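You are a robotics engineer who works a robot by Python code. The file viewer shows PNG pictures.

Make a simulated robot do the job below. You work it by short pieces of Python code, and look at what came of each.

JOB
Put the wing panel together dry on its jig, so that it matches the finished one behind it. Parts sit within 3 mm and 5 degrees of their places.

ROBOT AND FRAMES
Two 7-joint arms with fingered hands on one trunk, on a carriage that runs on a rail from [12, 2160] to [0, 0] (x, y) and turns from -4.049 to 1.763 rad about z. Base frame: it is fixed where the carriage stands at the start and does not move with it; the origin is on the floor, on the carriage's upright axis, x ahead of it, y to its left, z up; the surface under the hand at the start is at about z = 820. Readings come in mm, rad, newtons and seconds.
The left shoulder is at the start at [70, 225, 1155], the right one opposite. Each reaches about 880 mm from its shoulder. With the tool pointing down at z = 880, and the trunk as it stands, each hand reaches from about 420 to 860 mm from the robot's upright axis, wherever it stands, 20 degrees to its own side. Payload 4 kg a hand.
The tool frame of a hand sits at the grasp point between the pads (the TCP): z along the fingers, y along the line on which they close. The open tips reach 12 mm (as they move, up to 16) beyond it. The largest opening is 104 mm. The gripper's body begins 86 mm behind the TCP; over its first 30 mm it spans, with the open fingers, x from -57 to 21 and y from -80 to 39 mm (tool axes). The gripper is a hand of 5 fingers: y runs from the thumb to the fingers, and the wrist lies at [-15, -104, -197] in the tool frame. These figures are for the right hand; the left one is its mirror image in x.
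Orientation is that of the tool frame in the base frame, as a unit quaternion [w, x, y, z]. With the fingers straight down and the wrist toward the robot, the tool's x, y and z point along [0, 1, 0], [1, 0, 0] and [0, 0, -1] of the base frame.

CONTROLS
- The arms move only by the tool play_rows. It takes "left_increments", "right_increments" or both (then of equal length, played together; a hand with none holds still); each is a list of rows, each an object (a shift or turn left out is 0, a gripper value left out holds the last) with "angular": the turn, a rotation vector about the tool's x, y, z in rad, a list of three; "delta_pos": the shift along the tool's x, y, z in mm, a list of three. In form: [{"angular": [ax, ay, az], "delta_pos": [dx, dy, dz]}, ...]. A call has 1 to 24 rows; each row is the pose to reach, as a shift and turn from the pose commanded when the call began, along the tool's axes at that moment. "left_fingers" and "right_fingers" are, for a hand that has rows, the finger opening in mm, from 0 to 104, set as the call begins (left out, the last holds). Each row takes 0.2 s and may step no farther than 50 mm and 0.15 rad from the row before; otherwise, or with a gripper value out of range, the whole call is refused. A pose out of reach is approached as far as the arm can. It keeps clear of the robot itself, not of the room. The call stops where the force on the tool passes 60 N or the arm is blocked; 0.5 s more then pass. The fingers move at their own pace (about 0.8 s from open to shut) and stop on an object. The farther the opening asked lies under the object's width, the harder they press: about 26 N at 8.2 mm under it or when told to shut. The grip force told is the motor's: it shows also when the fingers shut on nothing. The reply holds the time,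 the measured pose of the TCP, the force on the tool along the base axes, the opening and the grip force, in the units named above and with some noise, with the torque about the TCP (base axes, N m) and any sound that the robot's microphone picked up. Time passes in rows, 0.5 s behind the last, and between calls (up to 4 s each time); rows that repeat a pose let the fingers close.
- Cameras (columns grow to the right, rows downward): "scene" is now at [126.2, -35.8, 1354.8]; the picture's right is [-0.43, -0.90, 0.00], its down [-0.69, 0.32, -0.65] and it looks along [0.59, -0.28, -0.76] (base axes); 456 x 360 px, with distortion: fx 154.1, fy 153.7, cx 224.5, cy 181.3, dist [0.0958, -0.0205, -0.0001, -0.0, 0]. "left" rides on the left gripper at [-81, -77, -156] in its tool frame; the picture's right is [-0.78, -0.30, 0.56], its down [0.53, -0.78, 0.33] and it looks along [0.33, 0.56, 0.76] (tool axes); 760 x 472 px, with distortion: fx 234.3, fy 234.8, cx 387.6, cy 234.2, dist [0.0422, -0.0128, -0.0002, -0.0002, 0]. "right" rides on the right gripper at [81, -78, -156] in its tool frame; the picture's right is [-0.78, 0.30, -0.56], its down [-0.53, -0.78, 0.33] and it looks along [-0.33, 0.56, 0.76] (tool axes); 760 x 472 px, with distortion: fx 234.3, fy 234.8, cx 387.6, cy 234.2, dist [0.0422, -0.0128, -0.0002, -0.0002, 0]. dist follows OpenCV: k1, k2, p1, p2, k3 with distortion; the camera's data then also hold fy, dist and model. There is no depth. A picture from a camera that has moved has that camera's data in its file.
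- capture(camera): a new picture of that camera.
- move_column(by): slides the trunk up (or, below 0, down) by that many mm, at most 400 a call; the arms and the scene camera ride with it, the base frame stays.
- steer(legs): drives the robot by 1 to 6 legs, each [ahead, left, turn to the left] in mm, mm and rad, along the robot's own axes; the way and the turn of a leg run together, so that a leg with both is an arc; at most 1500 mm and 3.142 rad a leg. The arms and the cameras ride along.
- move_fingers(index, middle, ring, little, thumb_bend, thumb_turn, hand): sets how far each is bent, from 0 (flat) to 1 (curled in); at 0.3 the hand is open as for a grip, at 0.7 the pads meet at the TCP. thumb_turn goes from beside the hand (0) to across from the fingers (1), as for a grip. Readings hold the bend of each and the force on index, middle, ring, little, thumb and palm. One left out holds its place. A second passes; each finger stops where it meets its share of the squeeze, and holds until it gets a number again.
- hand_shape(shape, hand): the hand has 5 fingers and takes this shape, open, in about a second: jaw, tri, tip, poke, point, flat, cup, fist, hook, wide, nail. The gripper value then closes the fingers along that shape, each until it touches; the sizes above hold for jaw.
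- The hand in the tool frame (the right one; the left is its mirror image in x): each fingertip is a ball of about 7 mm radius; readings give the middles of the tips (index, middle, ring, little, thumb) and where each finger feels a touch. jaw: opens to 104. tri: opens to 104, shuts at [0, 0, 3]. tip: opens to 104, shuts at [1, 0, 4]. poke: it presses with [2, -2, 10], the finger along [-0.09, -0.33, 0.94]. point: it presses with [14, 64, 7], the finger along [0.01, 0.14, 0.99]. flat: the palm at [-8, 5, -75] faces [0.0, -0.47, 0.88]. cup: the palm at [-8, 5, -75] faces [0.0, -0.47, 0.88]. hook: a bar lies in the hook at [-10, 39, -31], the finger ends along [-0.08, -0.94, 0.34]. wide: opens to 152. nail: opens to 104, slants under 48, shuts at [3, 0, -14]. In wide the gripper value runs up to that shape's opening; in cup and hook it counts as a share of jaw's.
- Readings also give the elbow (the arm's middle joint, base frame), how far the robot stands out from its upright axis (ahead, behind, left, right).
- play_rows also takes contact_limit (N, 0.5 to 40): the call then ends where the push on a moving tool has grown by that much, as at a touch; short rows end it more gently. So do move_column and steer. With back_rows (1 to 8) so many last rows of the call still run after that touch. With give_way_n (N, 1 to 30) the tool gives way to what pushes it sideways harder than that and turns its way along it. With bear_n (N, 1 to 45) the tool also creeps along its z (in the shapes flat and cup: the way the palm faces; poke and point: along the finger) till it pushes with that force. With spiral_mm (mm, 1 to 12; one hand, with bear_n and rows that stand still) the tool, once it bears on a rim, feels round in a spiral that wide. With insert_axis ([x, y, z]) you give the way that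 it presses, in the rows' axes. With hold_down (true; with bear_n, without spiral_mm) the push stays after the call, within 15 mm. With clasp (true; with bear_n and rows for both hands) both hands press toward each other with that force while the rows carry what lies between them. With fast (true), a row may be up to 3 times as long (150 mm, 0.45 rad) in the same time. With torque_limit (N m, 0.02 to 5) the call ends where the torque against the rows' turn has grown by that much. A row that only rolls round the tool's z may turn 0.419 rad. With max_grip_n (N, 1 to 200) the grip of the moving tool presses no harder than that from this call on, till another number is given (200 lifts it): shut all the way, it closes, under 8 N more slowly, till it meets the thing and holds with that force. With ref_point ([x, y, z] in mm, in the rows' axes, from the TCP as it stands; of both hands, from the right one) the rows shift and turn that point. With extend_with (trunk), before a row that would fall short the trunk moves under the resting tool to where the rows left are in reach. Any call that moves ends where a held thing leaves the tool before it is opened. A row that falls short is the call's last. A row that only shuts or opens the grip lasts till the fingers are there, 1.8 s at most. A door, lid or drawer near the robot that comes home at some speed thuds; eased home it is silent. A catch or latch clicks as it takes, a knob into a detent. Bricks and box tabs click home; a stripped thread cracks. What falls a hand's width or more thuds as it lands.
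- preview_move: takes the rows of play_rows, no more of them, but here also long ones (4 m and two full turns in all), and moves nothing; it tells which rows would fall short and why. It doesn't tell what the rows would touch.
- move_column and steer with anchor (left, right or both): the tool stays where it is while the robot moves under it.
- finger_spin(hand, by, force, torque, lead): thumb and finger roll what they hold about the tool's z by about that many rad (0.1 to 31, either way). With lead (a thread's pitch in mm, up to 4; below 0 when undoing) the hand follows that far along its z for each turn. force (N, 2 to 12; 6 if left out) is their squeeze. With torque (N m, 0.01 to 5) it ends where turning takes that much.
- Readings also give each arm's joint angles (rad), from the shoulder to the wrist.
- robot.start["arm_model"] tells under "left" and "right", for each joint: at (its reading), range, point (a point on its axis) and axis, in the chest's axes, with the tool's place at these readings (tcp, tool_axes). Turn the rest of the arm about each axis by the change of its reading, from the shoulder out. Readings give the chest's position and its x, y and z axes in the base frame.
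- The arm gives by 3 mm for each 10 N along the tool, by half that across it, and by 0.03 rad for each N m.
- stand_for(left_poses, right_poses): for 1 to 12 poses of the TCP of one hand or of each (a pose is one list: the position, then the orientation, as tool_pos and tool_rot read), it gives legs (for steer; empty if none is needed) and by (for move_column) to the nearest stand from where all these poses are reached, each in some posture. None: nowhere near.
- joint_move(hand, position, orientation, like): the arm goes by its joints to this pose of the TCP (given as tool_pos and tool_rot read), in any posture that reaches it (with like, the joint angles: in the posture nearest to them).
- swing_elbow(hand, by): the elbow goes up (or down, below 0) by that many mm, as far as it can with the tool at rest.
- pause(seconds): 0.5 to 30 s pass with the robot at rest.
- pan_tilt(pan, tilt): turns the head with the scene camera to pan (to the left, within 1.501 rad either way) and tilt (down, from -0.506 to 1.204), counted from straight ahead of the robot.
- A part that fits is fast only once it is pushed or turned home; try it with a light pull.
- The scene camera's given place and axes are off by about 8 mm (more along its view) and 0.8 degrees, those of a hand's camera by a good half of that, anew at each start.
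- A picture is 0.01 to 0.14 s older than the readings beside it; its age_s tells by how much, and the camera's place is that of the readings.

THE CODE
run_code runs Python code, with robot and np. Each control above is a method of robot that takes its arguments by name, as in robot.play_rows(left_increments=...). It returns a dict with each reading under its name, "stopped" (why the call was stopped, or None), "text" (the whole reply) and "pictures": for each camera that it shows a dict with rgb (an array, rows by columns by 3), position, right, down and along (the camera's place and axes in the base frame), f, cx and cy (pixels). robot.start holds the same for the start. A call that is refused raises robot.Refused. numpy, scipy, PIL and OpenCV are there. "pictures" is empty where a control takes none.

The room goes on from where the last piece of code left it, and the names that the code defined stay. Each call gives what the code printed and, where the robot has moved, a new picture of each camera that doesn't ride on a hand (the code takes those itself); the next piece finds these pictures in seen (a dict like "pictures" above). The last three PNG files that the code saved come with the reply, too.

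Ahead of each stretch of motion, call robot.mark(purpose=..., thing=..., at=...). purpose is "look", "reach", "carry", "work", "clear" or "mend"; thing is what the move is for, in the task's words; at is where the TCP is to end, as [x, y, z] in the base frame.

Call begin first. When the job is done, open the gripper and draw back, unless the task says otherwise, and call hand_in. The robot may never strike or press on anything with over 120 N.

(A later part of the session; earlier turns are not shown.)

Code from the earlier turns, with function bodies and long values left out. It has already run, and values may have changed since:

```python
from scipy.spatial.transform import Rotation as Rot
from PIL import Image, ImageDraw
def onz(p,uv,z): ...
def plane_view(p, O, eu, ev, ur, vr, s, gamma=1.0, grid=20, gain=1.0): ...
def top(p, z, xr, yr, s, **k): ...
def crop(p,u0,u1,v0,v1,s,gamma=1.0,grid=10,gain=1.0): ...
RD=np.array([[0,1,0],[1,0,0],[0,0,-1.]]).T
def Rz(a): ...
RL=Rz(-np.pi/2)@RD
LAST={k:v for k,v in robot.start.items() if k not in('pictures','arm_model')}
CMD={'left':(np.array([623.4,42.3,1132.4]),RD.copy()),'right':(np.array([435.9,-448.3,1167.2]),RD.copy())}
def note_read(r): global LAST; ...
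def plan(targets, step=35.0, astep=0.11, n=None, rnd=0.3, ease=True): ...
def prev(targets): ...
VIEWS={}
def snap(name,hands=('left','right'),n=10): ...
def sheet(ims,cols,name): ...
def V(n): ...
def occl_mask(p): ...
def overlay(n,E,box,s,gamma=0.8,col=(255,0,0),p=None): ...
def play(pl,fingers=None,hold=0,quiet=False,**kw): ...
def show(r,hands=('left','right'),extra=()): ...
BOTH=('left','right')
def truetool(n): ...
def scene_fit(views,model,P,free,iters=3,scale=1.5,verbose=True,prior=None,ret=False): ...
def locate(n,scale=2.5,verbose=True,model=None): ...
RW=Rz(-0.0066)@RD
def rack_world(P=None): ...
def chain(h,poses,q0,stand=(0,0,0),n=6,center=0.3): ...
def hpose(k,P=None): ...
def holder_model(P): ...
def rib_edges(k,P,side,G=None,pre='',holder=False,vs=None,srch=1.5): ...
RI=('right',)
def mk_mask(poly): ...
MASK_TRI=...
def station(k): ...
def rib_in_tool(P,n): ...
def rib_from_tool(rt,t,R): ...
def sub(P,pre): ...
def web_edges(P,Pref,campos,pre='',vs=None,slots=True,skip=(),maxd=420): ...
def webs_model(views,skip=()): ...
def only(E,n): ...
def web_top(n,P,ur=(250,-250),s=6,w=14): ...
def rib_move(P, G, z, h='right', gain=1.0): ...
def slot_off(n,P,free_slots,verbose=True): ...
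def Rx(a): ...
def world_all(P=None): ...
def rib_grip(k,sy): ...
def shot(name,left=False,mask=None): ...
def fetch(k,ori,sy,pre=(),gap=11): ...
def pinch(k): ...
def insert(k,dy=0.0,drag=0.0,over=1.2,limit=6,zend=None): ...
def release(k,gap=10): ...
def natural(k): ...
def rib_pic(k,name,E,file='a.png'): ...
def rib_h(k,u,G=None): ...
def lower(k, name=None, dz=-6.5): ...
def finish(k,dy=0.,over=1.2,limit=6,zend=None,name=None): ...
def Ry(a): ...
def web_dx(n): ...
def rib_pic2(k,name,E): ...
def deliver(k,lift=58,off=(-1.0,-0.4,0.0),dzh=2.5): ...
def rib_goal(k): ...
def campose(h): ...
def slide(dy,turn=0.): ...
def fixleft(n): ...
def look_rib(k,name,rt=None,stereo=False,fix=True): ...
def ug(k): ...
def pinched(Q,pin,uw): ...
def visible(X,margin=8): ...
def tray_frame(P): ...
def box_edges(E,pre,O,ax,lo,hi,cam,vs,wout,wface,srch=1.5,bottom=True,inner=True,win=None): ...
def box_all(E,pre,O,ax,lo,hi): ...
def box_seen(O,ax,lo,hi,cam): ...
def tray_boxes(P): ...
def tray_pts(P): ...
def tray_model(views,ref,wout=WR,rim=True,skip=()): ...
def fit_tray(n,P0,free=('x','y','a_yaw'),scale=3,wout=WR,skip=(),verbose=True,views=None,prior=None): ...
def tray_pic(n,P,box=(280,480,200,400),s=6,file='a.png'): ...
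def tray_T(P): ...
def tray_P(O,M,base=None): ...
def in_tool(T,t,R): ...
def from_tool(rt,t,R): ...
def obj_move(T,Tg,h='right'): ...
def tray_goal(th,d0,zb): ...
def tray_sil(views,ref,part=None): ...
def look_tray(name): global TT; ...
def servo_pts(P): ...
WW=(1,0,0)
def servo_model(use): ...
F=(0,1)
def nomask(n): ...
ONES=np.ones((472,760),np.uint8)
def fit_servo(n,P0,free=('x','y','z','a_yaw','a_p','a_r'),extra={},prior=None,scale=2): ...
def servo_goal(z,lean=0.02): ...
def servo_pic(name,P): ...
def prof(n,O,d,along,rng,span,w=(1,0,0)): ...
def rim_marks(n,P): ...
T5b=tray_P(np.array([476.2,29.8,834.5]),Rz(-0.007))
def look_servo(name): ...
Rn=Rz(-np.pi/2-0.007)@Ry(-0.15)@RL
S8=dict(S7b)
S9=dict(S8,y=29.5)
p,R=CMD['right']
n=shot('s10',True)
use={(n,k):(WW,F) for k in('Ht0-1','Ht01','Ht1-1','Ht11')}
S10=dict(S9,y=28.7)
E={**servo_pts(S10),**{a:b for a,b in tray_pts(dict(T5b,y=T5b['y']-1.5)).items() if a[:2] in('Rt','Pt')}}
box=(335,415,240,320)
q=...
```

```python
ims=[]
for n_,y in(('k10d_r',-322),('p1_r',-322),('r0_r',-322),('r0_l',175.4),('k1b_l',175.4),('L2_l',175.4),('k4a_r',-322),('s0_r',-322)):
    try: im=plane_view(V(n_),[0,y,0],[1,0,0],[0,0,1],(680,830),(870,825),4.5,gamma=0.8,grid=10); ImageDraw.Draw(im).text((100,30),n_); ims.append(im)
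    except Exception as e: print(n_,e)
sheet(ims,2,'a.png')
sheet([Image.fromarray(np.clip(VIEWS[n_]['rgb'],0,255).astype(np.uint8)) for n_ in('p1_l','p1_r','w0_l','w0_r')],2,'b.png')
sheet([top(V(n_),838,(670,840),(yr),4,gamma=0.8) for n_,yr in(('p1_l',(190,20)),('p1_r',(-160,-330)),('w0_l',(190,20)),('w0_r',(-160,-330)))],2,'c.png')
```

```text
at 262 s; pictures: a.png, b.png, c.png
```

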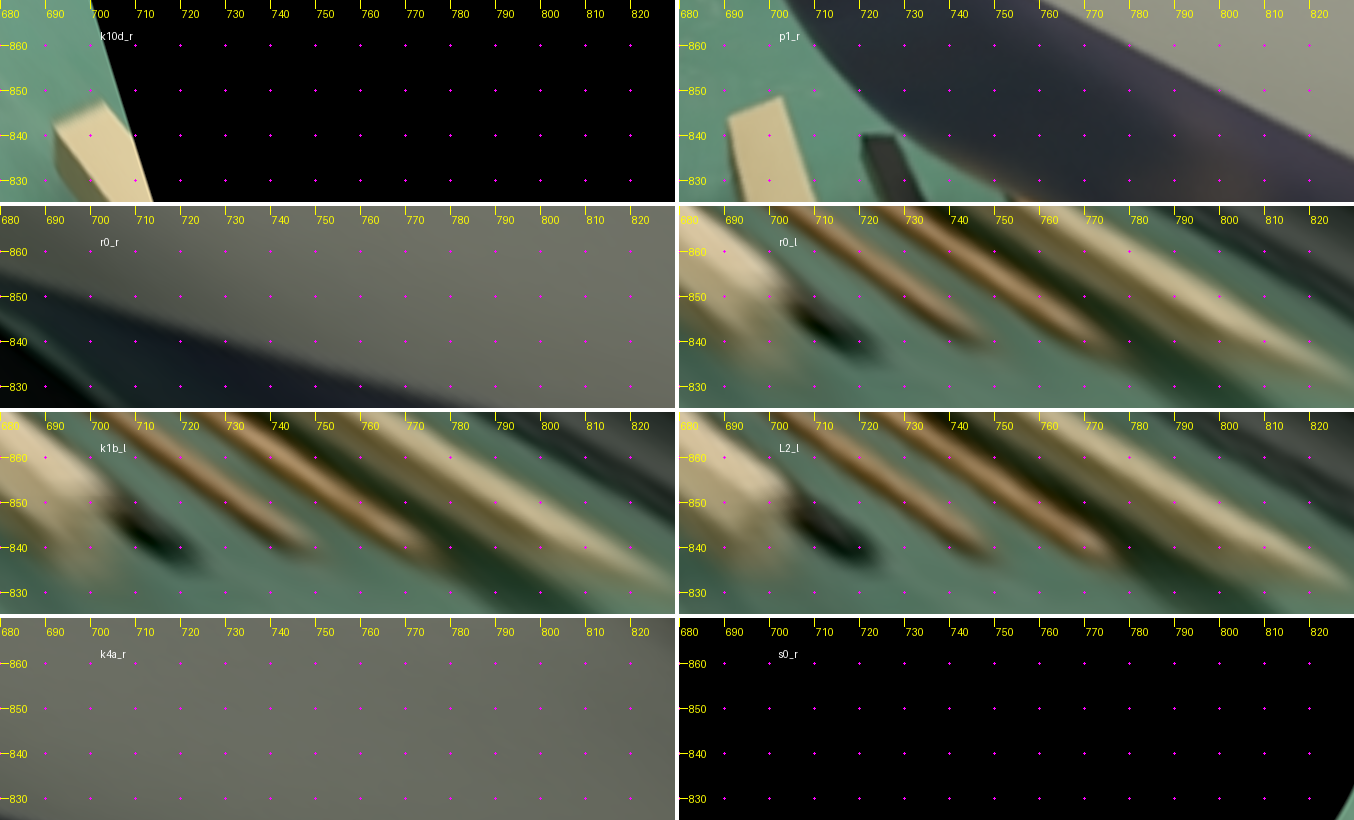

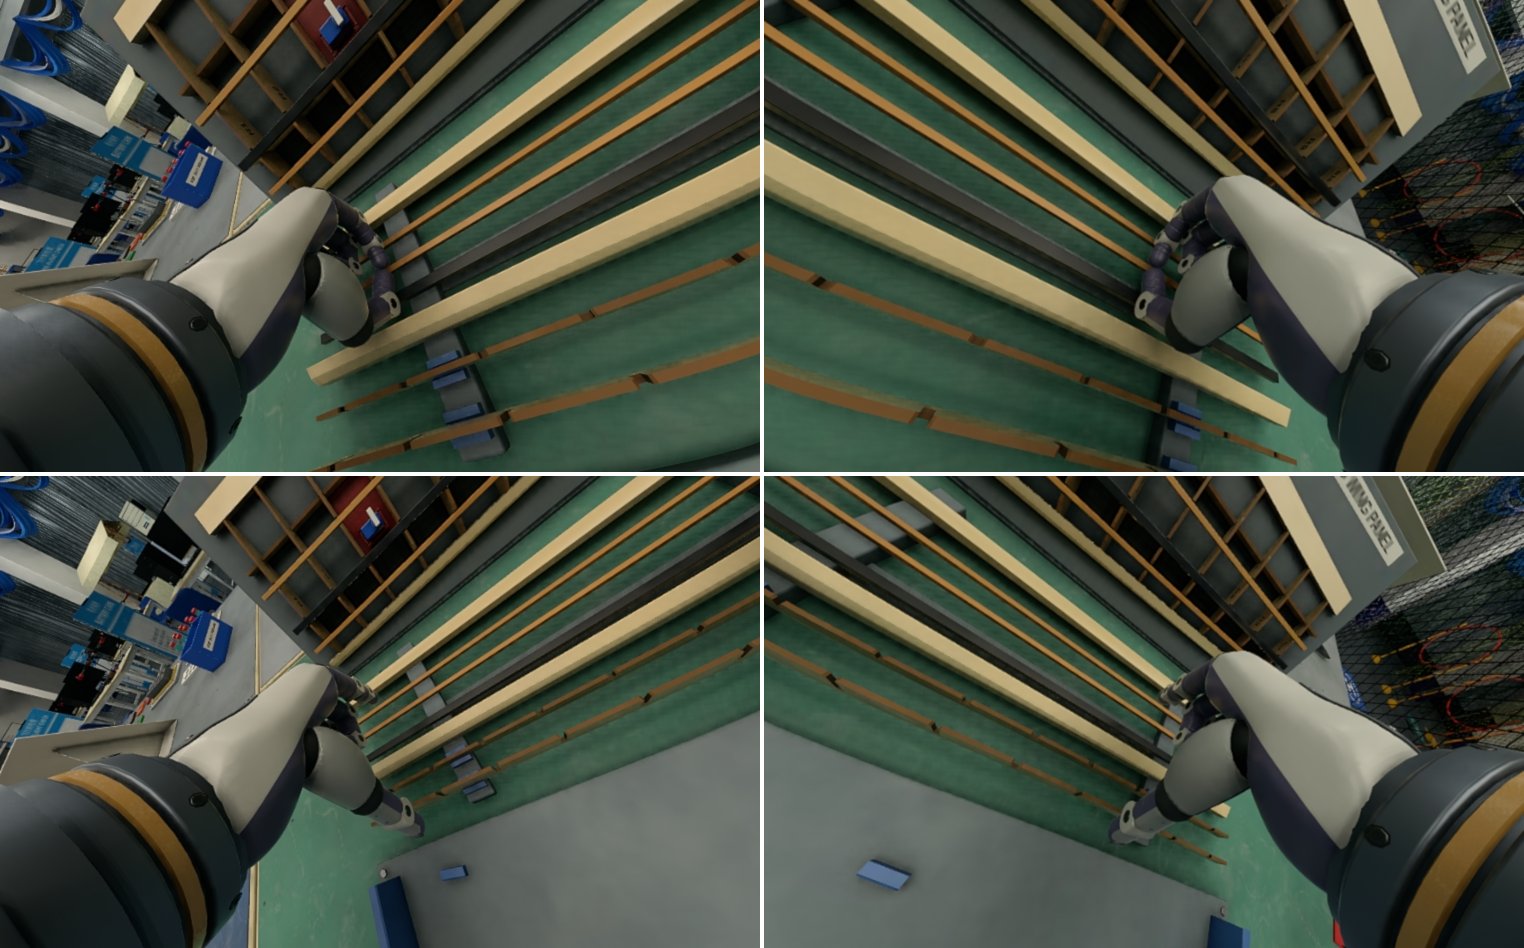

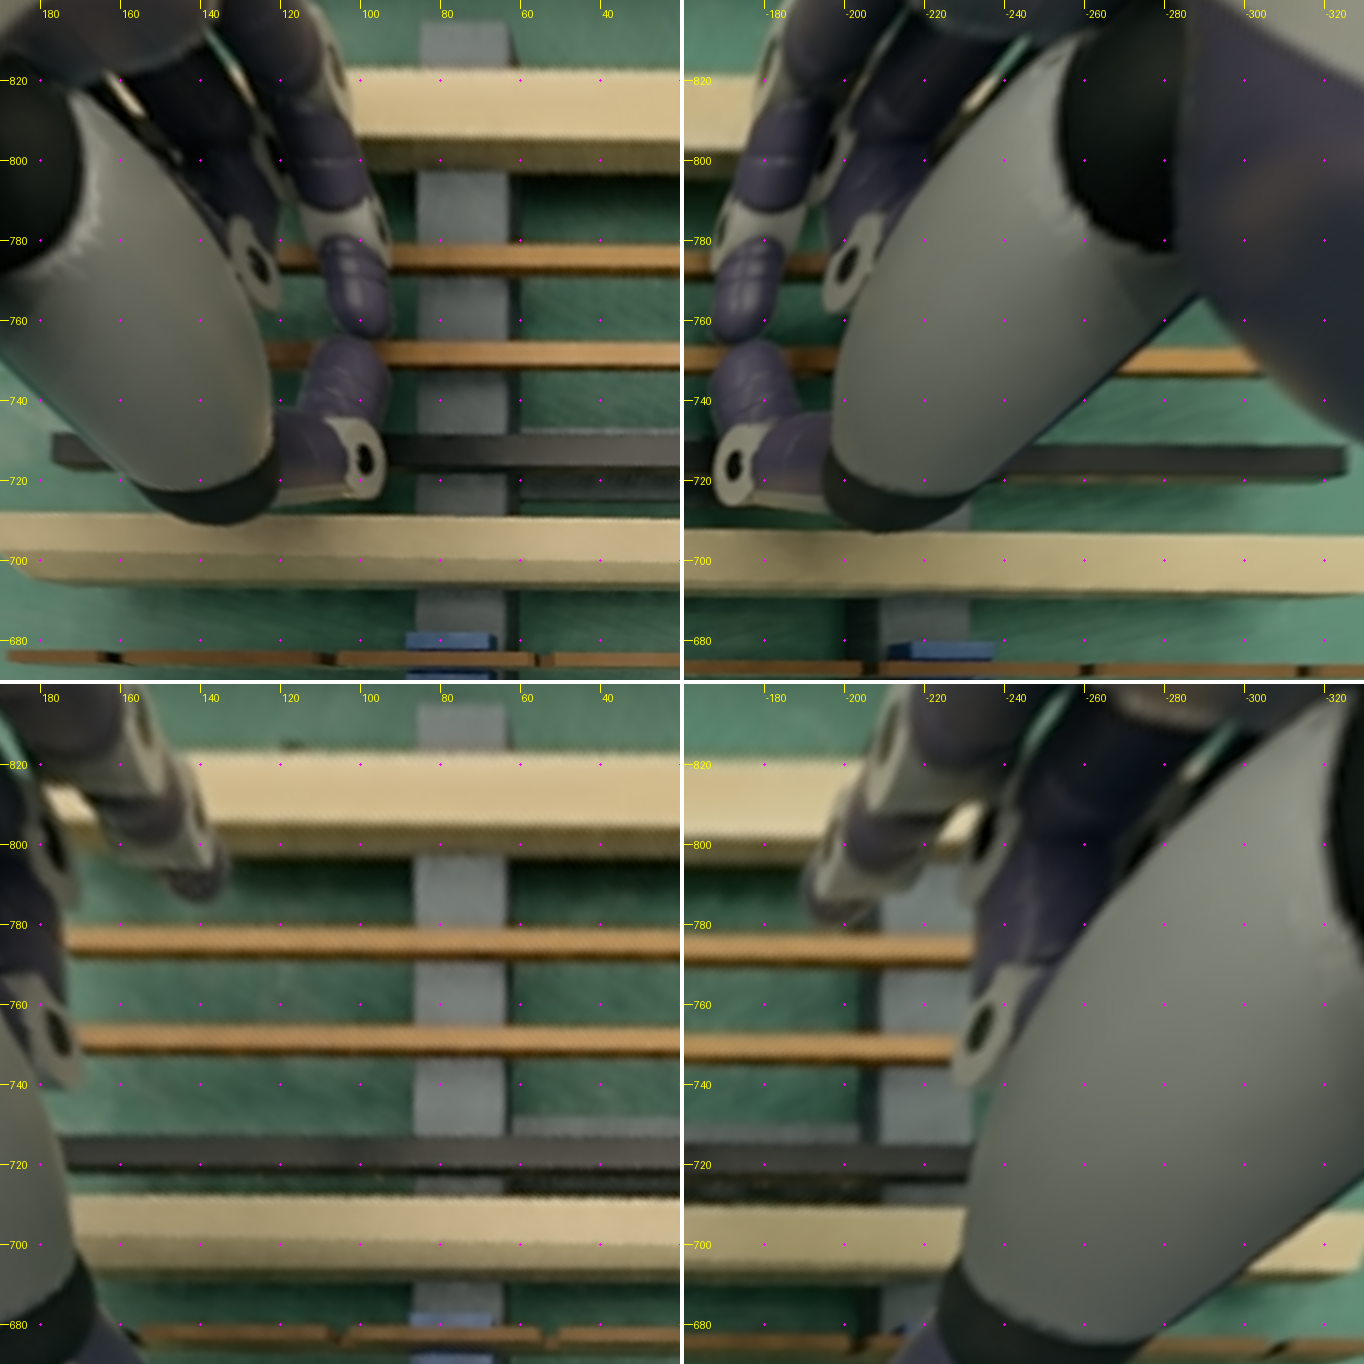

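```python
def bar_frame(P):
    ey=np.array([P['a_x'],1,P['a_z']]); ey/=np.linalg.norm(ey); ez=np.array([P['a_roll'],0,1.]); ez-=ey*(ez@ey); ez/=np.linalg.norm(ez)
    return np.array([P['x'],P['y'],P['z']]),np.cross(ey,ez),ey,ez
def bar_pt(P,u,which):
    O,ex,ey,ez=bar_frame(P); w=P['W']/2+P.get('a_W',0)*u/2
    s,h={'fb':(-1,0),'ft':(-1,P['hf']+P['a_hf']*u),'rt':(1,P['hr']+P['a_hr']*u),'rb':(1,0)}[which]
    return O+ey*u+ex*s*w+ez*h
BCH={'le':dict(fb=(1,-.3,-.4),ft=(1,0,0),rt=(1,0,-.3),end=(1,-.5,0)),'te':dict(fb=(1,-.3,-.4),ft=(1,0,0),rt=(1,0,-.3),end=(1,-.5,0)),
     'st':dict(fb=(1,-.5,-.5),ft=(1,0,0),rt=(1,-.3,-.6),end=(1,-.7,0)),'sp':dict(fb=(0,-1,0),ft=None,rt=(0,-1,0),end=(0,-1,0))}
def bar_model(kind,segs,ends=(),edges=('fb','ft','rt'),srch=1.5):
    # segs: {view:[(u0,u1),...]}
    def m(P):
        E={}; O,ex,ey,ez=bar_frame(P); ins={'fb':ex+ez,'ft':ex+ez*0.1,'rt':-ex-ez}
        for n,ss in segs.items():
            for i,(u0,u1) in enumerate(ss):
                for k in edges:
                    if BCH[kind][k]: E[f'{n}{k}{i}']=(bar_pt(P,u0,k),bar_pt(P,u1,k),ins[k],BCH[kind][k],srch,{n})
        for n,sg in ends: E[f'{n}end{sg}']=(bar_pt(P,sg*P['L']/2,'ft'),bar_pt(P,sg*P['L']/2,'rt'),-ey*sg,BCH[kind]['end'],2.0,{n})
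        return E
    return m
def mkbar(x0,a,W,hf,ahf,hr,ahr,y=-73.3): return dict(x=x0+a*y,y=y,z=835.33,a_x=a,a_z=0.,a_roll=0.,W=W,a_W=0.,hf=hf,a_hf=ahf,hr=hr,a_hr=ahr,L=497.5)
LE=mkbar(697.9,0.006,12.,11.,0.009,17.5,0.015); TE=mkbar(810.6,0.007,23.7,8.05,0.008,2.45,0.)
SPR=mkbar(720.5,0.006,6.,6.,0,6.,0); S1b=mkbar(749.5,0.007,5.,5.,0,5.,0); S2b_=mkbar(773.7,0.007,5.,5.,0,5.,0)
sl=[(-10,60),(60,130)]; sr=[(10,-60),(-60,-130)]
segs={'p1_l':[(30,80),(80,130),(170,240)],'p1_r':[(-10,-70),(-70,-130),(-170,-240)],'w0_l':sl,'w0_r':sr,'k10d_r':[(-180,-245)]}
for n_ in('p1_l','p1_r'): VIEWS[n_].setdefault('free',occl_mask(VIEWS[n_]))
scene_fit(list(segs),bar_model('le',segs,[('p1_l',1),('p1_r',-1),('k10d_r',-1)]),LE,['x','y','a_x','W','hf','a_hf','hr','a_hr','L'],iters=4,scale=2,verbose=1)
def barE(P,u0=None,u1=None):
    u0=-P['L']/2 if u0 is None else u0; u1=P['L']/2 if u1 is None else u1
    E={k:(bar_pt(P,u0,k),bar_pt(P,u1,k)) for k in('fb','ft','rt')}
    for sg in(1,-1):
        E[f'e{sg}']=(bar_pt(P,sg*P['L']/2,'ft'),bar_pt(P,sg*P['L']/2,'rt')); E[f'v{sg}']=(bar_pt(P,sg*P['L']/2,'ft'),bar_pt(P,sg*P['L']/2,'fb'))
    return E
segs={'w0_l':sl,'w0_r':sr,'w1_l':sl,'w1_r':sr,'w2_l':sl,'w2_r':sr}
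for nm,P_,kind in(('spar',SPR,'sp'),('s1',S1b,'st'),('s2',S2b_,'st')):
    print(nm); scene_fit(list(segs),bar_model(kind,segs,edges=('rt',) if kind=='sp' else ('fb','rt')),P_,['x','a_x'],iters=4,scale=2)
segs={'w0_l':sl,'w0_r':sr,'p1_l':[(30,130)],'p1_r':[(-10,-90)]}
scene_fit(list(segs),bar_model('te',segs,edges=('ft','rt')),TE,['x','a_x','W','a_W'],iters=4,scale=2)
E={}
for i,P_ in enumerate((LE,SPR,S1b,S2b_,TE)): E.update({f'{i}{k}':v for k,v in barE(P_).items()})
sheet([overlay('p1_l',barE(LE),(290,450,270,400),4),overlay('p1_r',barE(LE),(400,560,320,450),4),overlay('w0_l',E,(370,530,150,300),4),overlay('w0_r',E,(280,490,200,350),3.05)],2,'a.png')
```

```text
{'x': (698.9, 0.09), 'y': (-70.43, 0.27), 'a_x': (0.0084, 0.0003), 'W': (13.45, 0.17), 'hf': (8.87, 0.17), 'a_hf': (-0.0005, 0.0009), 'hr': (13.06, 0.47), 'a_hr': (0.0107, 0.0012), 'L': (503.07, 0.61)}
spar
{'x': (721.23, 0.04), 'a_x': (0.0073, 0.0007)}
s1
{'x': (749.49, 0.06), 'a_x': (0.0089, 0.0009)}
s2
{'x': (774.11, 0.06), 'a_x': (0.0067, 0.001)}
{'x': (810.25, 0.04), 'a_x': (0.0069, 0.0006), 'W': (23.49, 0.09), 'a_W': (-0.0005, 0.0013)}
at 262 s; pictures: a.png
```

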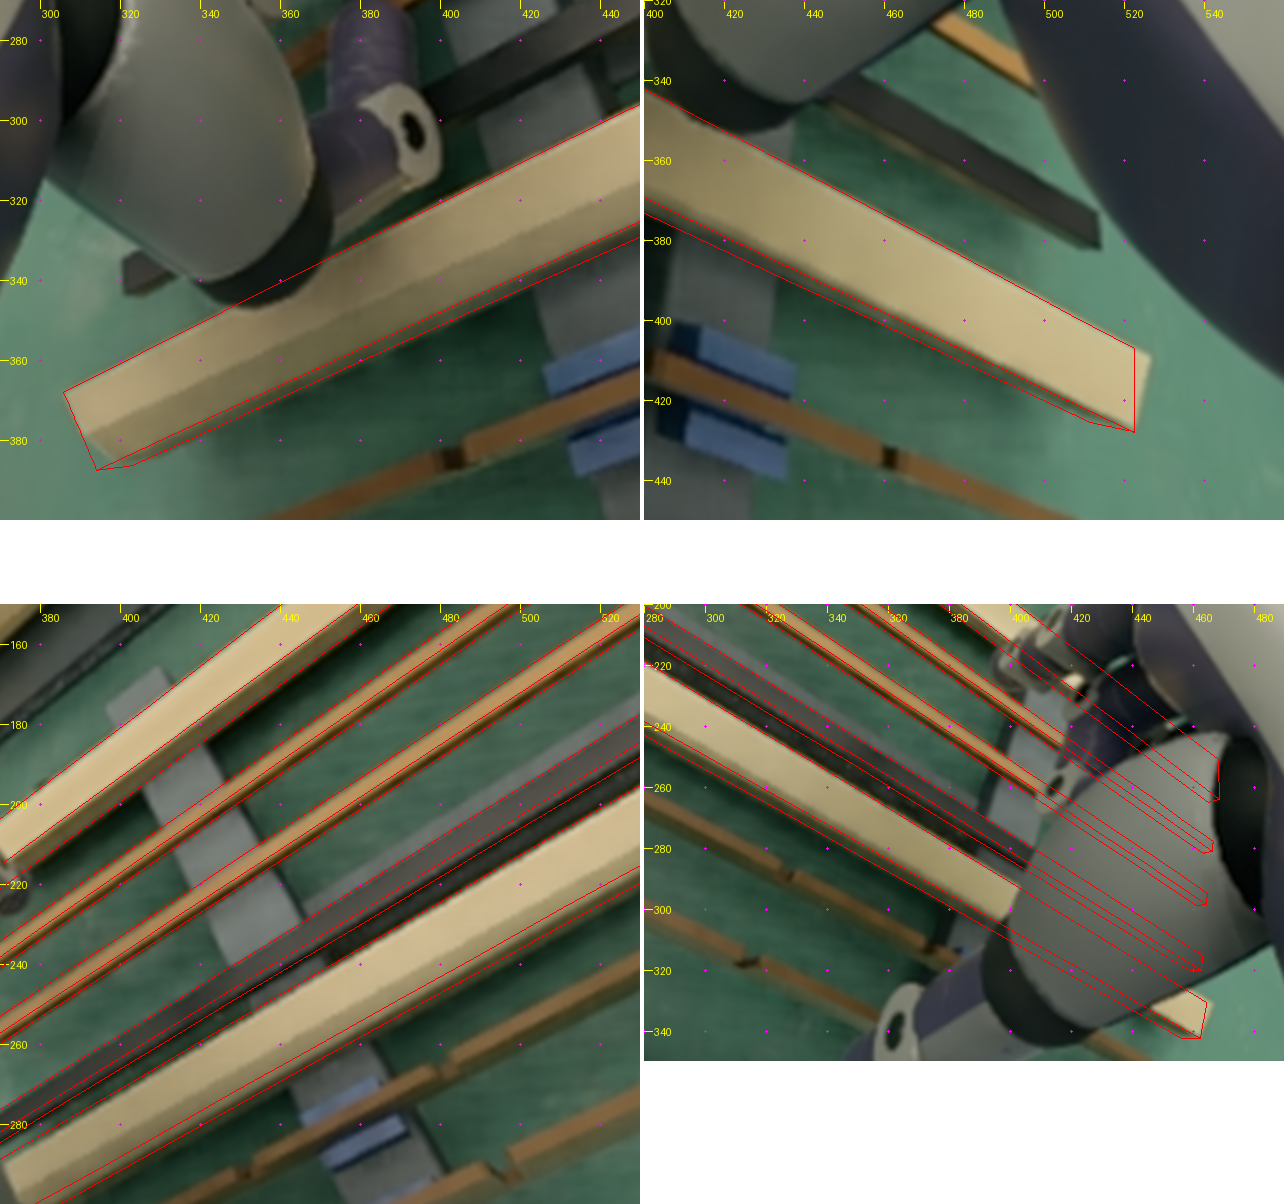

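```python
LE=mkbar(698.2,0.007,11.3,8.9,0.0,17.5,0.015)
segs={'p1_l':[(30,80),(80,130),(170,240)],'p1_r':[(-10,-70),(-70,-130),(-170,-240)],'w0_l':sl,'w0_r':sr,'w2_l':sl,'w2_r':sr,'v5_l':sl,'v5_r':sr,'w6_l':sl,'w6_r':sr,'h1_l':sl,'h1_r':sr}
m0=bar_model('le',segs)
def m(P): return {k:e for k,e in m0(P).items() if 'rt' in k or k[:2] in('p1','w0','v5','w6')}
scene_fit(list(segs),m,LE,['x','a_x','W','hf','a_hf','hr','a_hr'],iters=4,scale=1.5,verbose=1)
for n_,uv,u in(('p1_l',(305.8,367.8),248),('p1_r',(526.6,408.6),-248),('w0_r',(467.5,330.5),-248)):
    z=bar_pt(LE,u,'rt')[2]; print(n_,onz(V(n_),np.array(uv),z).round(2),bar_pt(LE,u,'rt').round(2))
for n_,uv in(('p1_l',(321.8,385.5)),): print(onz(V(n_),np.array(uv),835.33))
sheet([crop(V('p1_l'),295,345,325,395,10,gamma=0.7),crop(V('p1_r'),490,540,365,435,10,gamma=0.7),overlay('p1_l',barE(LE),(295,345,325,395),10),overlay('p1_r',barE(LE),(490,540,365,435),10)],2,'a.png')
```

```text
{'x': (698.51, 0.03), 'a_x': (0.0081, 0.0003), 'W': (12.58, 0.05), 'hf': (7.28, 0.05), 'a_hf': (-0.0049, 0.0007), 'hr': (15.48, 0.06), 'a_hr': (0.0108, 0.0006)}
p1_l [707.1  178.23 853.5 ] [706.8  174.64 853.5 ]
p1_r [ 703.13 -323.07  848.12] [ 702.8  -321.34  848.12]
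w0_r [ 704.53 -324.11  848.12] [ 702.8  -321.34  848.12]
[695.32315961 182.57057219 835.33      ]
at 262 s; pictures: a.png
```

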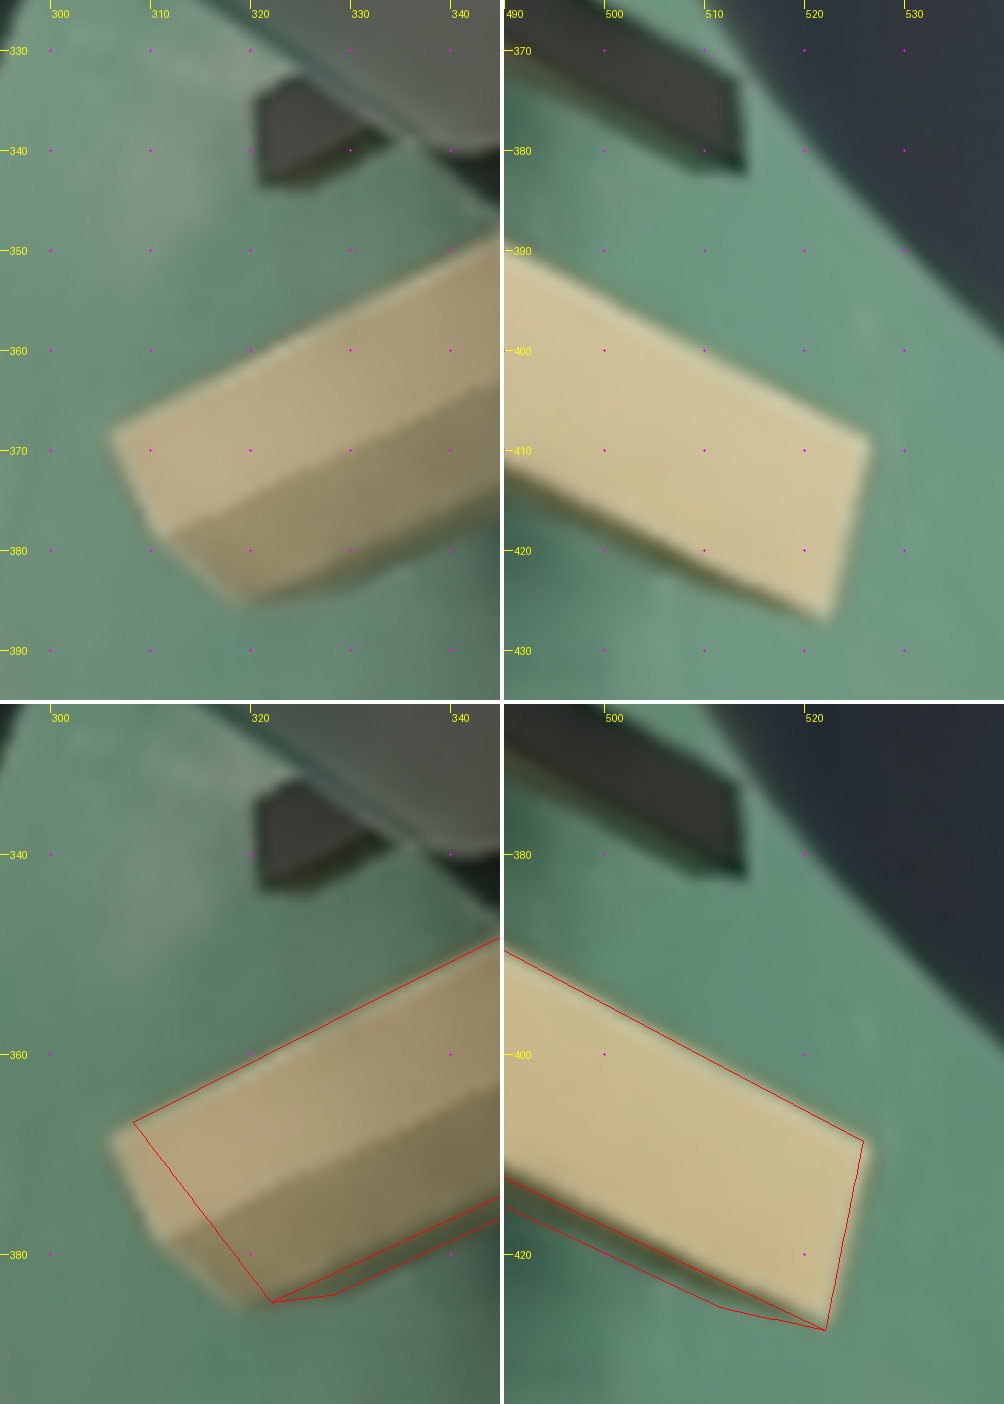

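```python
a,b=V('p1_l'),V('p1_r')
print('LE root',onz(a,np.array((319,385.3)),843.3).round(1),onz(a,np.array((329.5,383.7)),835.3).round(1),'tip',onz(b,np.array((522.5,427.2)),843.3).round(1))
print('spar root',onz(a,np.array([(320.6,335),(321.2,343.7)]),841.3).round(1),'tip',onz(b,np.array([(513.3,373.5),(514.5,382.5)]),841.3).round(1))
ims=[]
for n_,yr in(('p1_l',(195,155)),('h1_l',(195,155)),('g2_l',(195,155)),('v5_l',(195,155)),('w6_l',(195,155)),('s_l',(195,155))):
    im=top(V(n_),840.5,(640,835),yr,5,gamma=0.8,grid=10); ImageDraw.Draw(im).text((60,30),n_); ims.append(im)
sheet(ims,6,'a.png'); ims=[]
for n_ in('p1_r','w0_r','v5_r','w6_r','s_r','k10d_r'):
    im=top(V(n_),840.5,(640,835),(-302,-342),5,gamma=0.8,grid=10); ImageDraw.Draw(im).text((60,30),n_); ims.append(im)
sheet(ims,6,'b.png')
```

```text
LE root [694.5 176.8 843.3] [694.1 174.1 835.3] tip [ 690.7 -323.4  843.3]
spar root [[730.  173.1 841.3]
 [723.  173.2 841.3]] tip [[ 726.6 -319.7  841.3]
 [ 720.  -320.5  841.3]]
at 262 s; pictures: a.png, b.png
```

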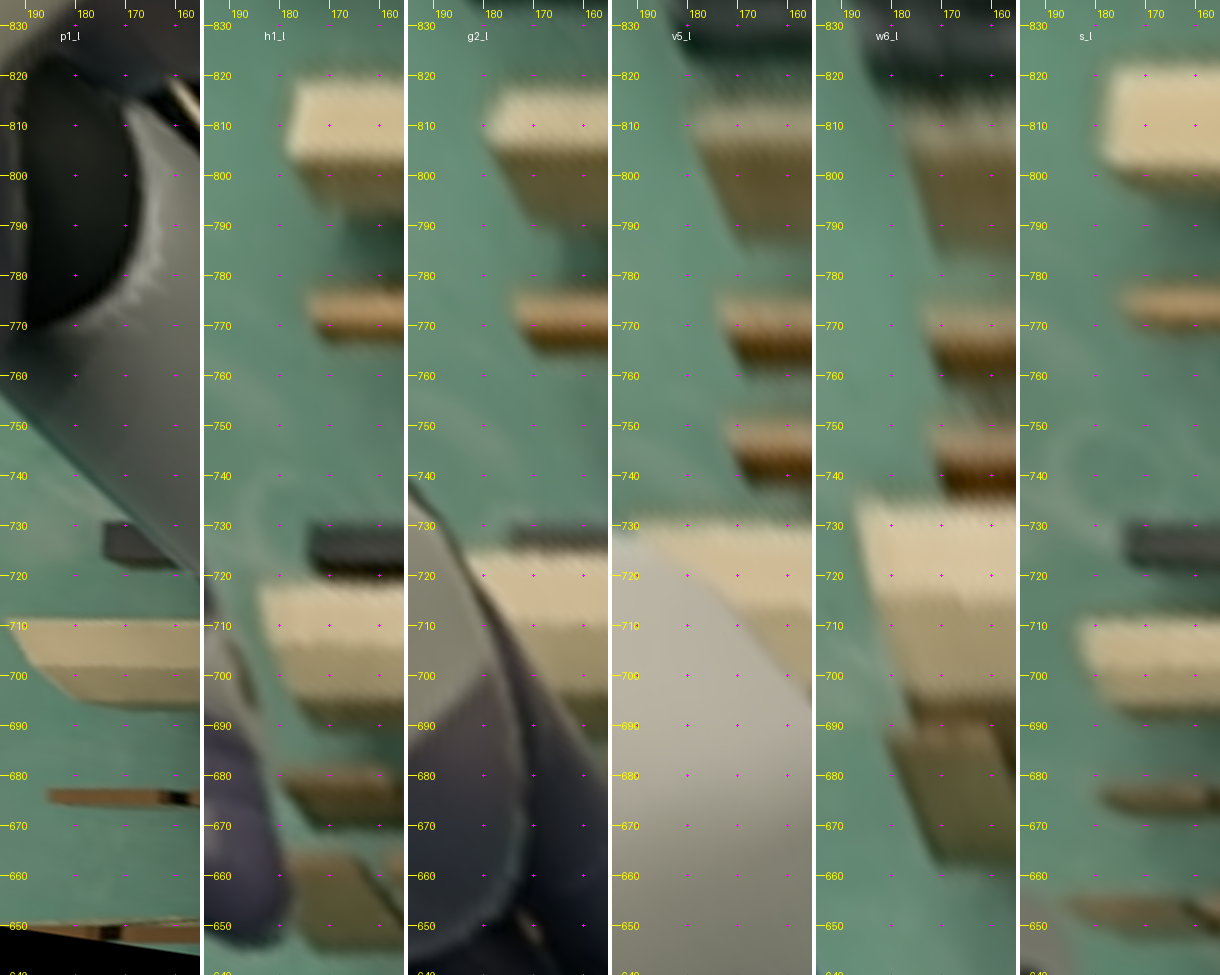

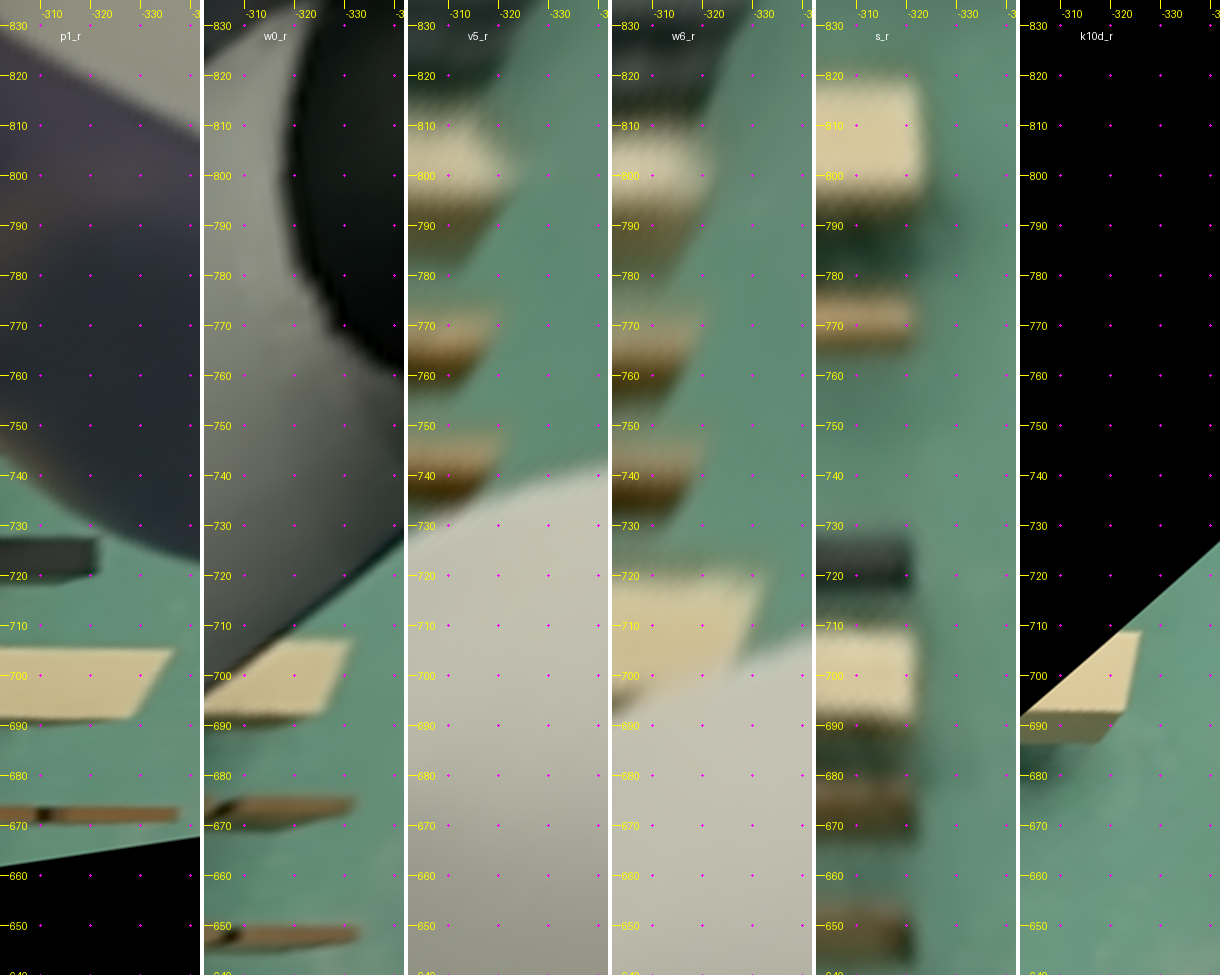

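```python
def column(dz):
    r=note_read(robot.move_column(by=float(dz)))
    for h in BOTH: CMD[h]=(CMD[h][0]+[0,0,dz],CMD[h][1])
    show(r); print(r['chest position']); return r
p=CMD['right'][0]; robot.mark(purpose='clear',thing='servo',at=[float(p[0]),float(p[1]),float(p[2]+80)])
column(80)
snap('c1',RI); VIEWS['c1_r']['free']=MASK_TRI; locate('c1_r',model=world_all)
LE.update(mkbar(698.6,0.0075,12.2,9.,0.,17.3,0.014)); 
RP={'left':Rx(-0.2)@RW,'right':Rx(0.2)@RW}; GY={'left':35.5,'right':-181.5}
def bar_x(P,y): return P['x']+P['a_x']*(y-P['y'])
tg={h:np.array([bar_x(LE,GY[h])-0.7,GY[h],847.1]) for h in BOTH}
wr=[(np.array([560.,-140,945]),Rz(0.05)@RL),(np.array([670.,-215,915]),Rz(0.75)@RL),(tg['right']+[0,0,45],RP['right'])]
pL,RL0=CMD['left']
wl=[(np.array([540.,260,1010]),Rz(0.2)@RL0),(np.array([640.,130,945]),Rz(-0.3)@RP['left']),(tg['left']+[0,0,45],RP['left'])]
pl=plan({'right':wr,'left':wl},step=42,astep=0.14,rnd=0.45,n=24,ease=False)
for h in BOTH:
    Rs_=[CMD[h][1]]+[R for p,R in pl[h]]; print(h,max(Rot.from_matrix(b@a.T).magnitude() for a,b in zip(Rs_[:-1],Rs_[1:])))
print(min(np.linalg.norm((a[0]+a[1]@[-81,-77,-156])-(b[0]+b[1]@[81,-78,-156])) for a,b in zip(pl['left'],pl['right'])))
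more={h:[(tg[h],RP[h]),(tg[h]+[0,0,62],RP[h]),(np.array([{'left':384,'right':391}[h],GY[h],909.]),Rz(0.04)@RP[h]),(np.array([{'left':384,'right':391}[h],GY[h],847.]),Rz(0.04)@RP[h])] for h in BOTH}
r=prev({h:pl[h][3::4]+more[h] for h in BOTH})
```

```text
t 263.4 stopped: None
  left [469.4, 340.4, 1038.5] cmd [ 470.  340. 1040.] rot [-0.004 -0.002  0.004] F [-0.6, -1.0, 1.2] T [-0.03, -0.01, 0.0] gap 10.0 grip 0.0 ff [0.0, 0.0, 0.0, 0.0, 0.0, 0.0]
  right [462.2, 36.5, 948.0] cmd [459.7  35.2 949.7] rot [ 0.003 -0.003 -0.001] F [0.1, -0.1, 0.5] T [-0.03, 0.0, 0.04] gap 0.1 grip 6.6 ff [0.0, 0.0, 0.0, 0.0, 0.0, 0.1]
[1.9, -0.8, 1237.9]
c1 right cam in tool [  81.2  -76.5 -156.3] cam-cmd [  80.2  -78.3 -154.9] [ 0.6749 -0.6668 -2.5046]
c1_r dv [-1.2  0.9  0.2] [-1.2 -4.  -1.6] tool [460.72  36.5  947.84] -cmd [ 1.01  1.3  -1.84] [ 0.0057  0.0019 -0.0001] edges 36 med 0.2
left 0.06693507854685066
right 0.13209027734948306
120.22130655321897
right hand would fall short: row 6 (row 6: the arm is stretched; short by 25.0 mm and 4.328 rad; another posture of the arm reaches the last pose; with extend_with the robot looks for a place from which the rows are in reach)
left fingertips at the last pose, as now bent (base frame): [[397.0, 34.0, 844.0], [380.0, 52.0, 893.0], [377.0, 70.0, 897.0], [375.0, 84.0, 901.0], [373.0, 34.0, 845.0]]
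right fingertips at the last pose, as now bent (base frame): [[398.0, -178.0, 843.0], [390.0, -202.0, 902.0], [390.0, -219.0, 906.0], [388.0, -231.0, 908.0], [389.0, -181.0, 843.0]]
at 263 s; pictures: scene
```

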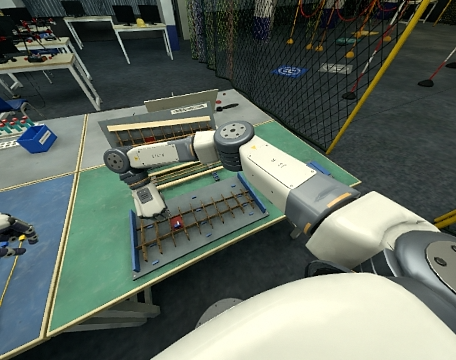

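```python
def rows_from(h,poses):
    p0,R0=CMD[h]; out=[]; last=np.zeros(3)
    for p,R in poses:
        v=Rot.from_matrix(R0.T@R).as_rotvec(); a=np.linalg.norm(v)
        if a>2:
            v2=v*(a-2*np.pi)/a
            if np.linalg.norm(v2-last)<np.linalg.norm(v-last): v=v2
        last=v; out.append({'delta_pos':[float(x) for x in R0.T@(np.array(p,float)-p0)],'angular':[float(x) for x in v]})
    return out
r=prev({h:pl[h][1::2]+more[h] for h in BOTH})
rr=np.array([x['angular'] for x in rows_from('right',pl['right'])]); print(np.linalg.norm(np.diff(rr,axis=0),axis=1).round(2))
```

```text
every row is in reach
left fingertips at the last pose, as now bent (base frame): [[397.0, 34.0, 844.0], [380.0, 52.0, 893.0], [377.0, 70.0, 897.0], [375.0, 84.0, 901.0], [373.0, 34.0, 845.0]]
right fingertips at the last pose, as now bent (base frame): [[398.0, -178.0, 843.0], [390.0, -202.0, 902.0], [390.0, -219.0, 906.0], [388.0, -231.0, 908.0], [389.0, -181.0, 843.0]]
[0.13 0.13 0.13 0.13 0.13 0.13 0.13 0.13 0.13 0.13 0.13 0.13 0.13 0.13 0.13 0.13 0.13 0.13 0.14 0.14 0.14 0.14 0.14]
at 263 s; pictures: scene
```

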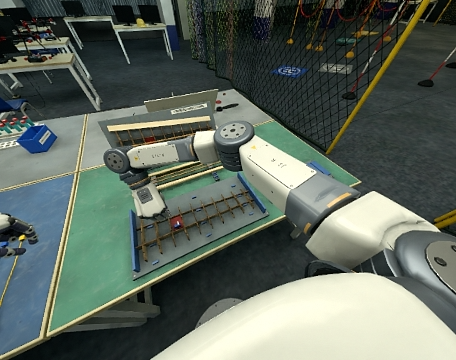

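```python
robot.mark(purpose='reach',thing='leading edge',at=list(map(float,tg['right'])))
r=play(pl,fingers={'left':16,'right':16}); assert not r['stopped']; print(r['right_joint angles'],r['left_joint angles'],r['left_fingertips'][0],r['left_fingertips'][4],r['right_fingertips'][0],r['right_fingertips'][4])
MASK_R=MASK_TRI; MASK_L=np.ascontiguousarray(np.roll(MASK_TRI[:,::-1],16,axis=1)); MASK_L[:,:16]=MASK_L[:,16:17]; MASK_L[:,-3:]=0
def shot2(name,model):
    snap(name,BOTH); VIEWS[name+'_r']['free']=MASK_R; VIEWS[name+'_l']['free']=MASK_L
    for s in 'lr': locate(name+'_'+s,model=model)
shot2('e0',rack_world)
E={}
for i,P_ in enumerate((LE,SPR,S1b,S2b_,TE)): E.update({f'{i}{k}':v for k,v in barE(P_).items()})
sheet([overlay('e0_l',E,(330,760,60,400),2.5),overlay('e0_r',E,(10,440,60,400),2.5)],1,'a.png')
```

```text
t 268.7 stopped: None
  right [697.9, -181.3, 891.4] cmd [ 696.5 -181.5  892.1] rot [-0.002 -0.006 -0.001] F [0.5, -0.2, 0.6] T [-0.02, -0.01, -0.01] gap 15.6 grip 0.0 ff [0.0, 0.0, 0.0, 0.0, 0.0, 0.0]
  left [698.2, 37.1, 895.0] cmd [698.2  35.5 892.1] rot [-0.003 -0.006  0.003] F [-0.5, -0.5, 0.2] T [-0.03, 0.0, 0.0] gap 16.3 grip 0.0 ff [0.1, 0.0, 0.0, 0.0, 0.0, 0.0]
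[1.614, 0.576, -2.147, 1.325, -1.974, 0.496, -1.934] [1.002, 0.29, -1.065, 1.241, 0.592, -1.079, 0.918] [-0.2, 15.7, 4.0] [-0.3, -16.2, 2.8] [0.0, 14.9, 4.4] [-0.4, -16.2, 2.9]
e0 left cam in tool [ -80.9  -78.  -157.6] cam-cmd [ -79.7  -78.8 -160.5] [0.6739 0.6791 2.5078]
e0 right cam in tool [  81.9  -76.2 -157.2] cam-cmd [  82.2  -75.9 -155.9] [ 0.6778 -0.675  -2.5056]
e0_l dv [ 1.3 -1.2 -0.1] [ 4.4  1.2 -0.7] tool [698.04  36.32 896.71] -cmd [-0.13  0.82  4.61] [ 0.0018 -0.0032  0.0037] edges 17 med 0.16
e0_r dv [-0.4  1.1  0.4] [-0.3  2.  -0.1] tool [ 698.49 -181.08  891.65] -cmd [ 1.95  0.42 -0.45] [-0.0016 -0.004  -0.0002] edges 15 med 0.28
at 269 s; pictures: scene, a.png
```

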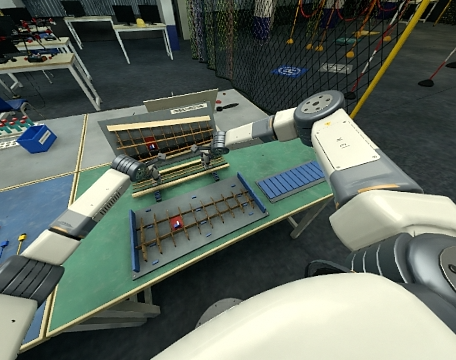

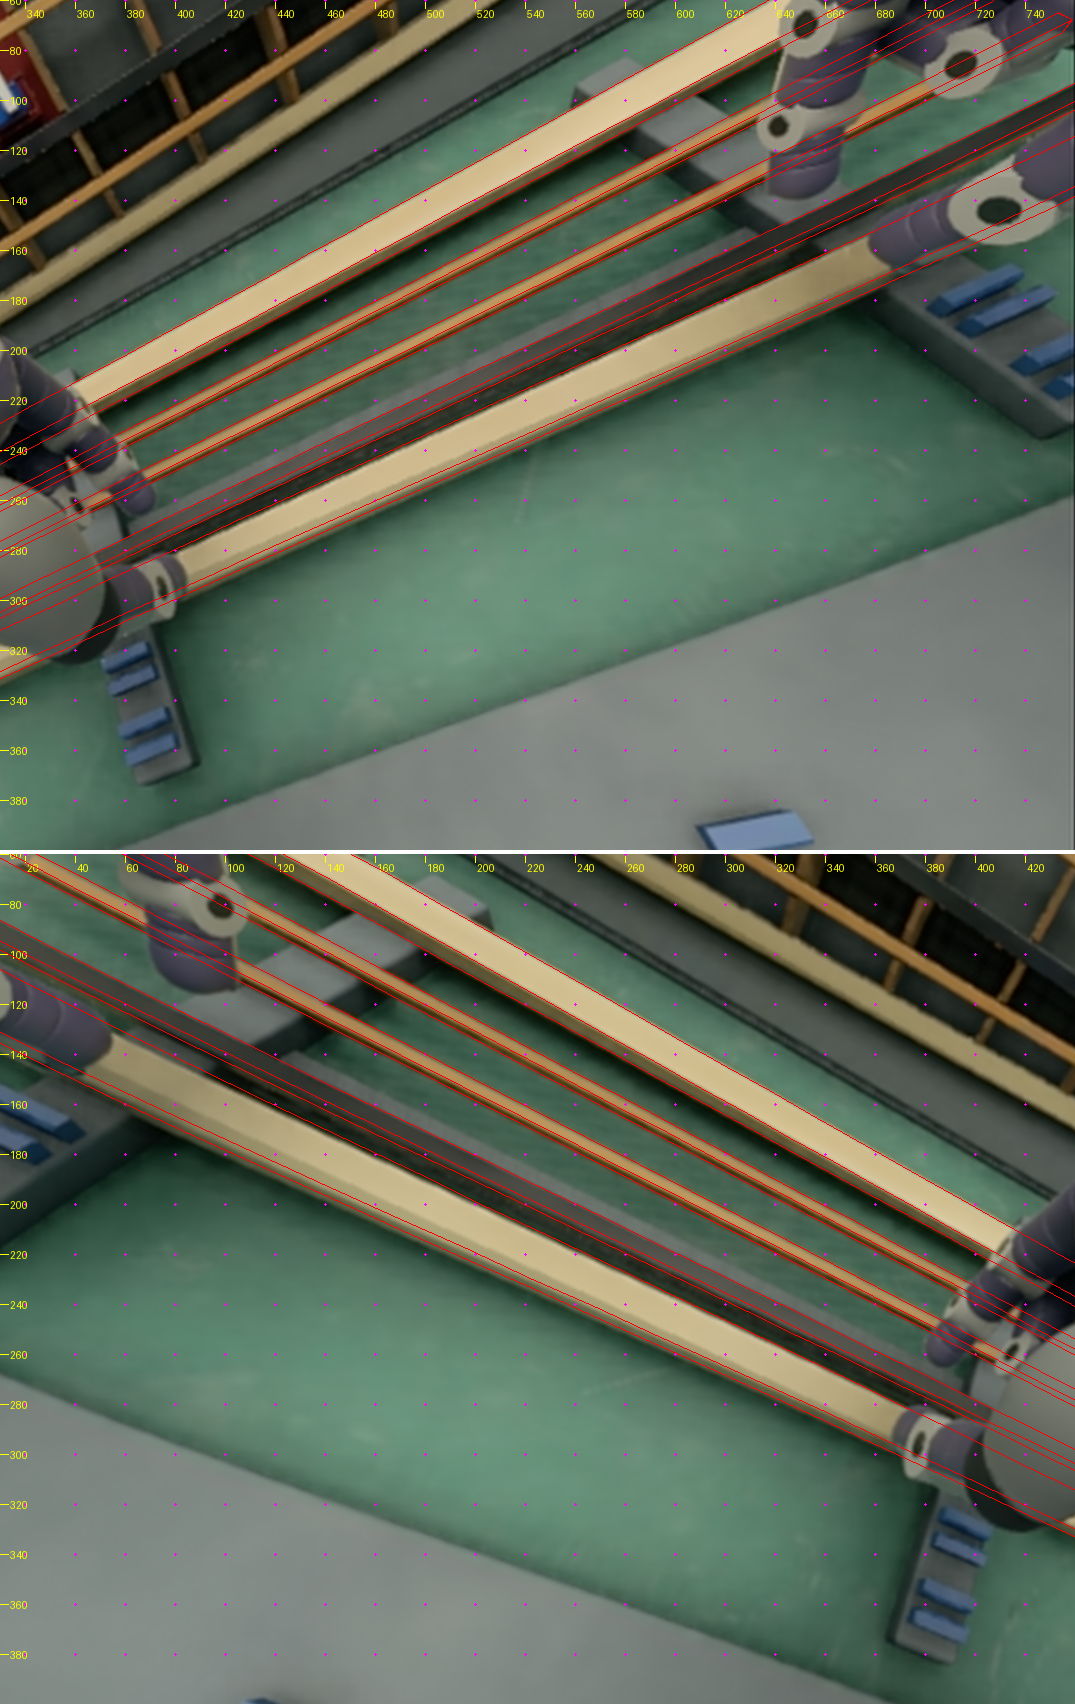

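```python
tg['right'][0]-=1.0
r=play({h:[(tg[h]+[0,0,z],RP[h]) for z in(34,24,20,19)] for h in BOTH}); assert not r['stopped']
shot2('e1',rack_world)
for h in BOTH:
    n='e1_'+h[0]; t,R=truetool(n); ft=np.array(LAST[h+'_fingertips']); 
    Q=dict(LE); u=t[1]-LE['y']; sg=1 if h=='right' else -1
    scene_fit([n],bar_model('le',{n:[(u+sg*15,u+sg*90)]},edges=('rt','ft')),Q,['x'],iters=3,scale=1.5,verbose=False)
    Qs=dict(SPR); scene_fit([n],bar_model('sp',{n:[(u+sg*15,u+sg*90)]},edges=('rt',)),Qs,['x'],iters=3,scale=1.5,verbose=False)
    xc=bar_x(Q,t[1]); print(h,'LE dx',round(Q['x']-LE['x'],2),'faces',round(xc-6.1,1),round(xc+6.1,1),'spar front',round(bar_x(Qs,t[1])-3,1),'index',(t+R@ft[0]).round(1),'thumb',(t+R@ft[4]).round(1))
```

```text
t 270.0 stopped: None
  left [699.2, 36.8, 867.8] cmd [698.2  35.5 866.1] rot [-0.004 -0.005  0.003] F [-0.1, -0.8, 0.5] T [-0.03, -0.01, -0.02] gap 16.3 grip 0.0 ff [0.0, 0.1, 0.0, 0.0, 0.1, 0.0]
  right [697.5, -182.6, 865.6] cmd [ 695.5 -181.5  866.1] rot [-0.    -0.004 -0.005] F [0.2, 0.0, 0.2] T [0.05, 0.0, 0.02] gap 15.6 grip 0.0 ff [0.0, 0.1, 0.0, 0.0, 0.0, 0.1]
e1 left cam in tool [ -82.   -76.5 -156.8] cam-cmd [ -80.6  -76.1 -158.6] [0.6739 0.6799 2.5085]
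e1 right cam in tool [  81.8  -79.  -155.1] cam-cmd [  81.   -77.5 -154.4] [ 0.6791 -0.6766 -2.5077]
e1_l dv [-0.3  2.7 -1.3] [-3.5 -0.6  0.8] tool [698.73  36.95 869.31] -cmd [0.57 1.45 3.21] [-0.0032 -0.01    0.0018] edges 19 med 0.21
e1_r dv [-0.5 -0.1 -0.9] [-1.7  1.9 -3.2] tool [ 696.33 -181.15  865.49] -cmd [ 0.79  0.35 -0.61] [ 0.0007 -0.0069 -0.0048] edges 15 med 0.3
left LE dx -1.74 faces 691.0 703.2 spar front 718.7 index [714.5  35.9 865.6] thumb [682.6  36.2 866.4]
right LE dx -0.86 faces 690.3 702.5 spar front 717.4 index [ 711.3 -180.4  861.3] thumb [ 680.1 -180.8  862.5]
at 270 s; pictures: scene
```

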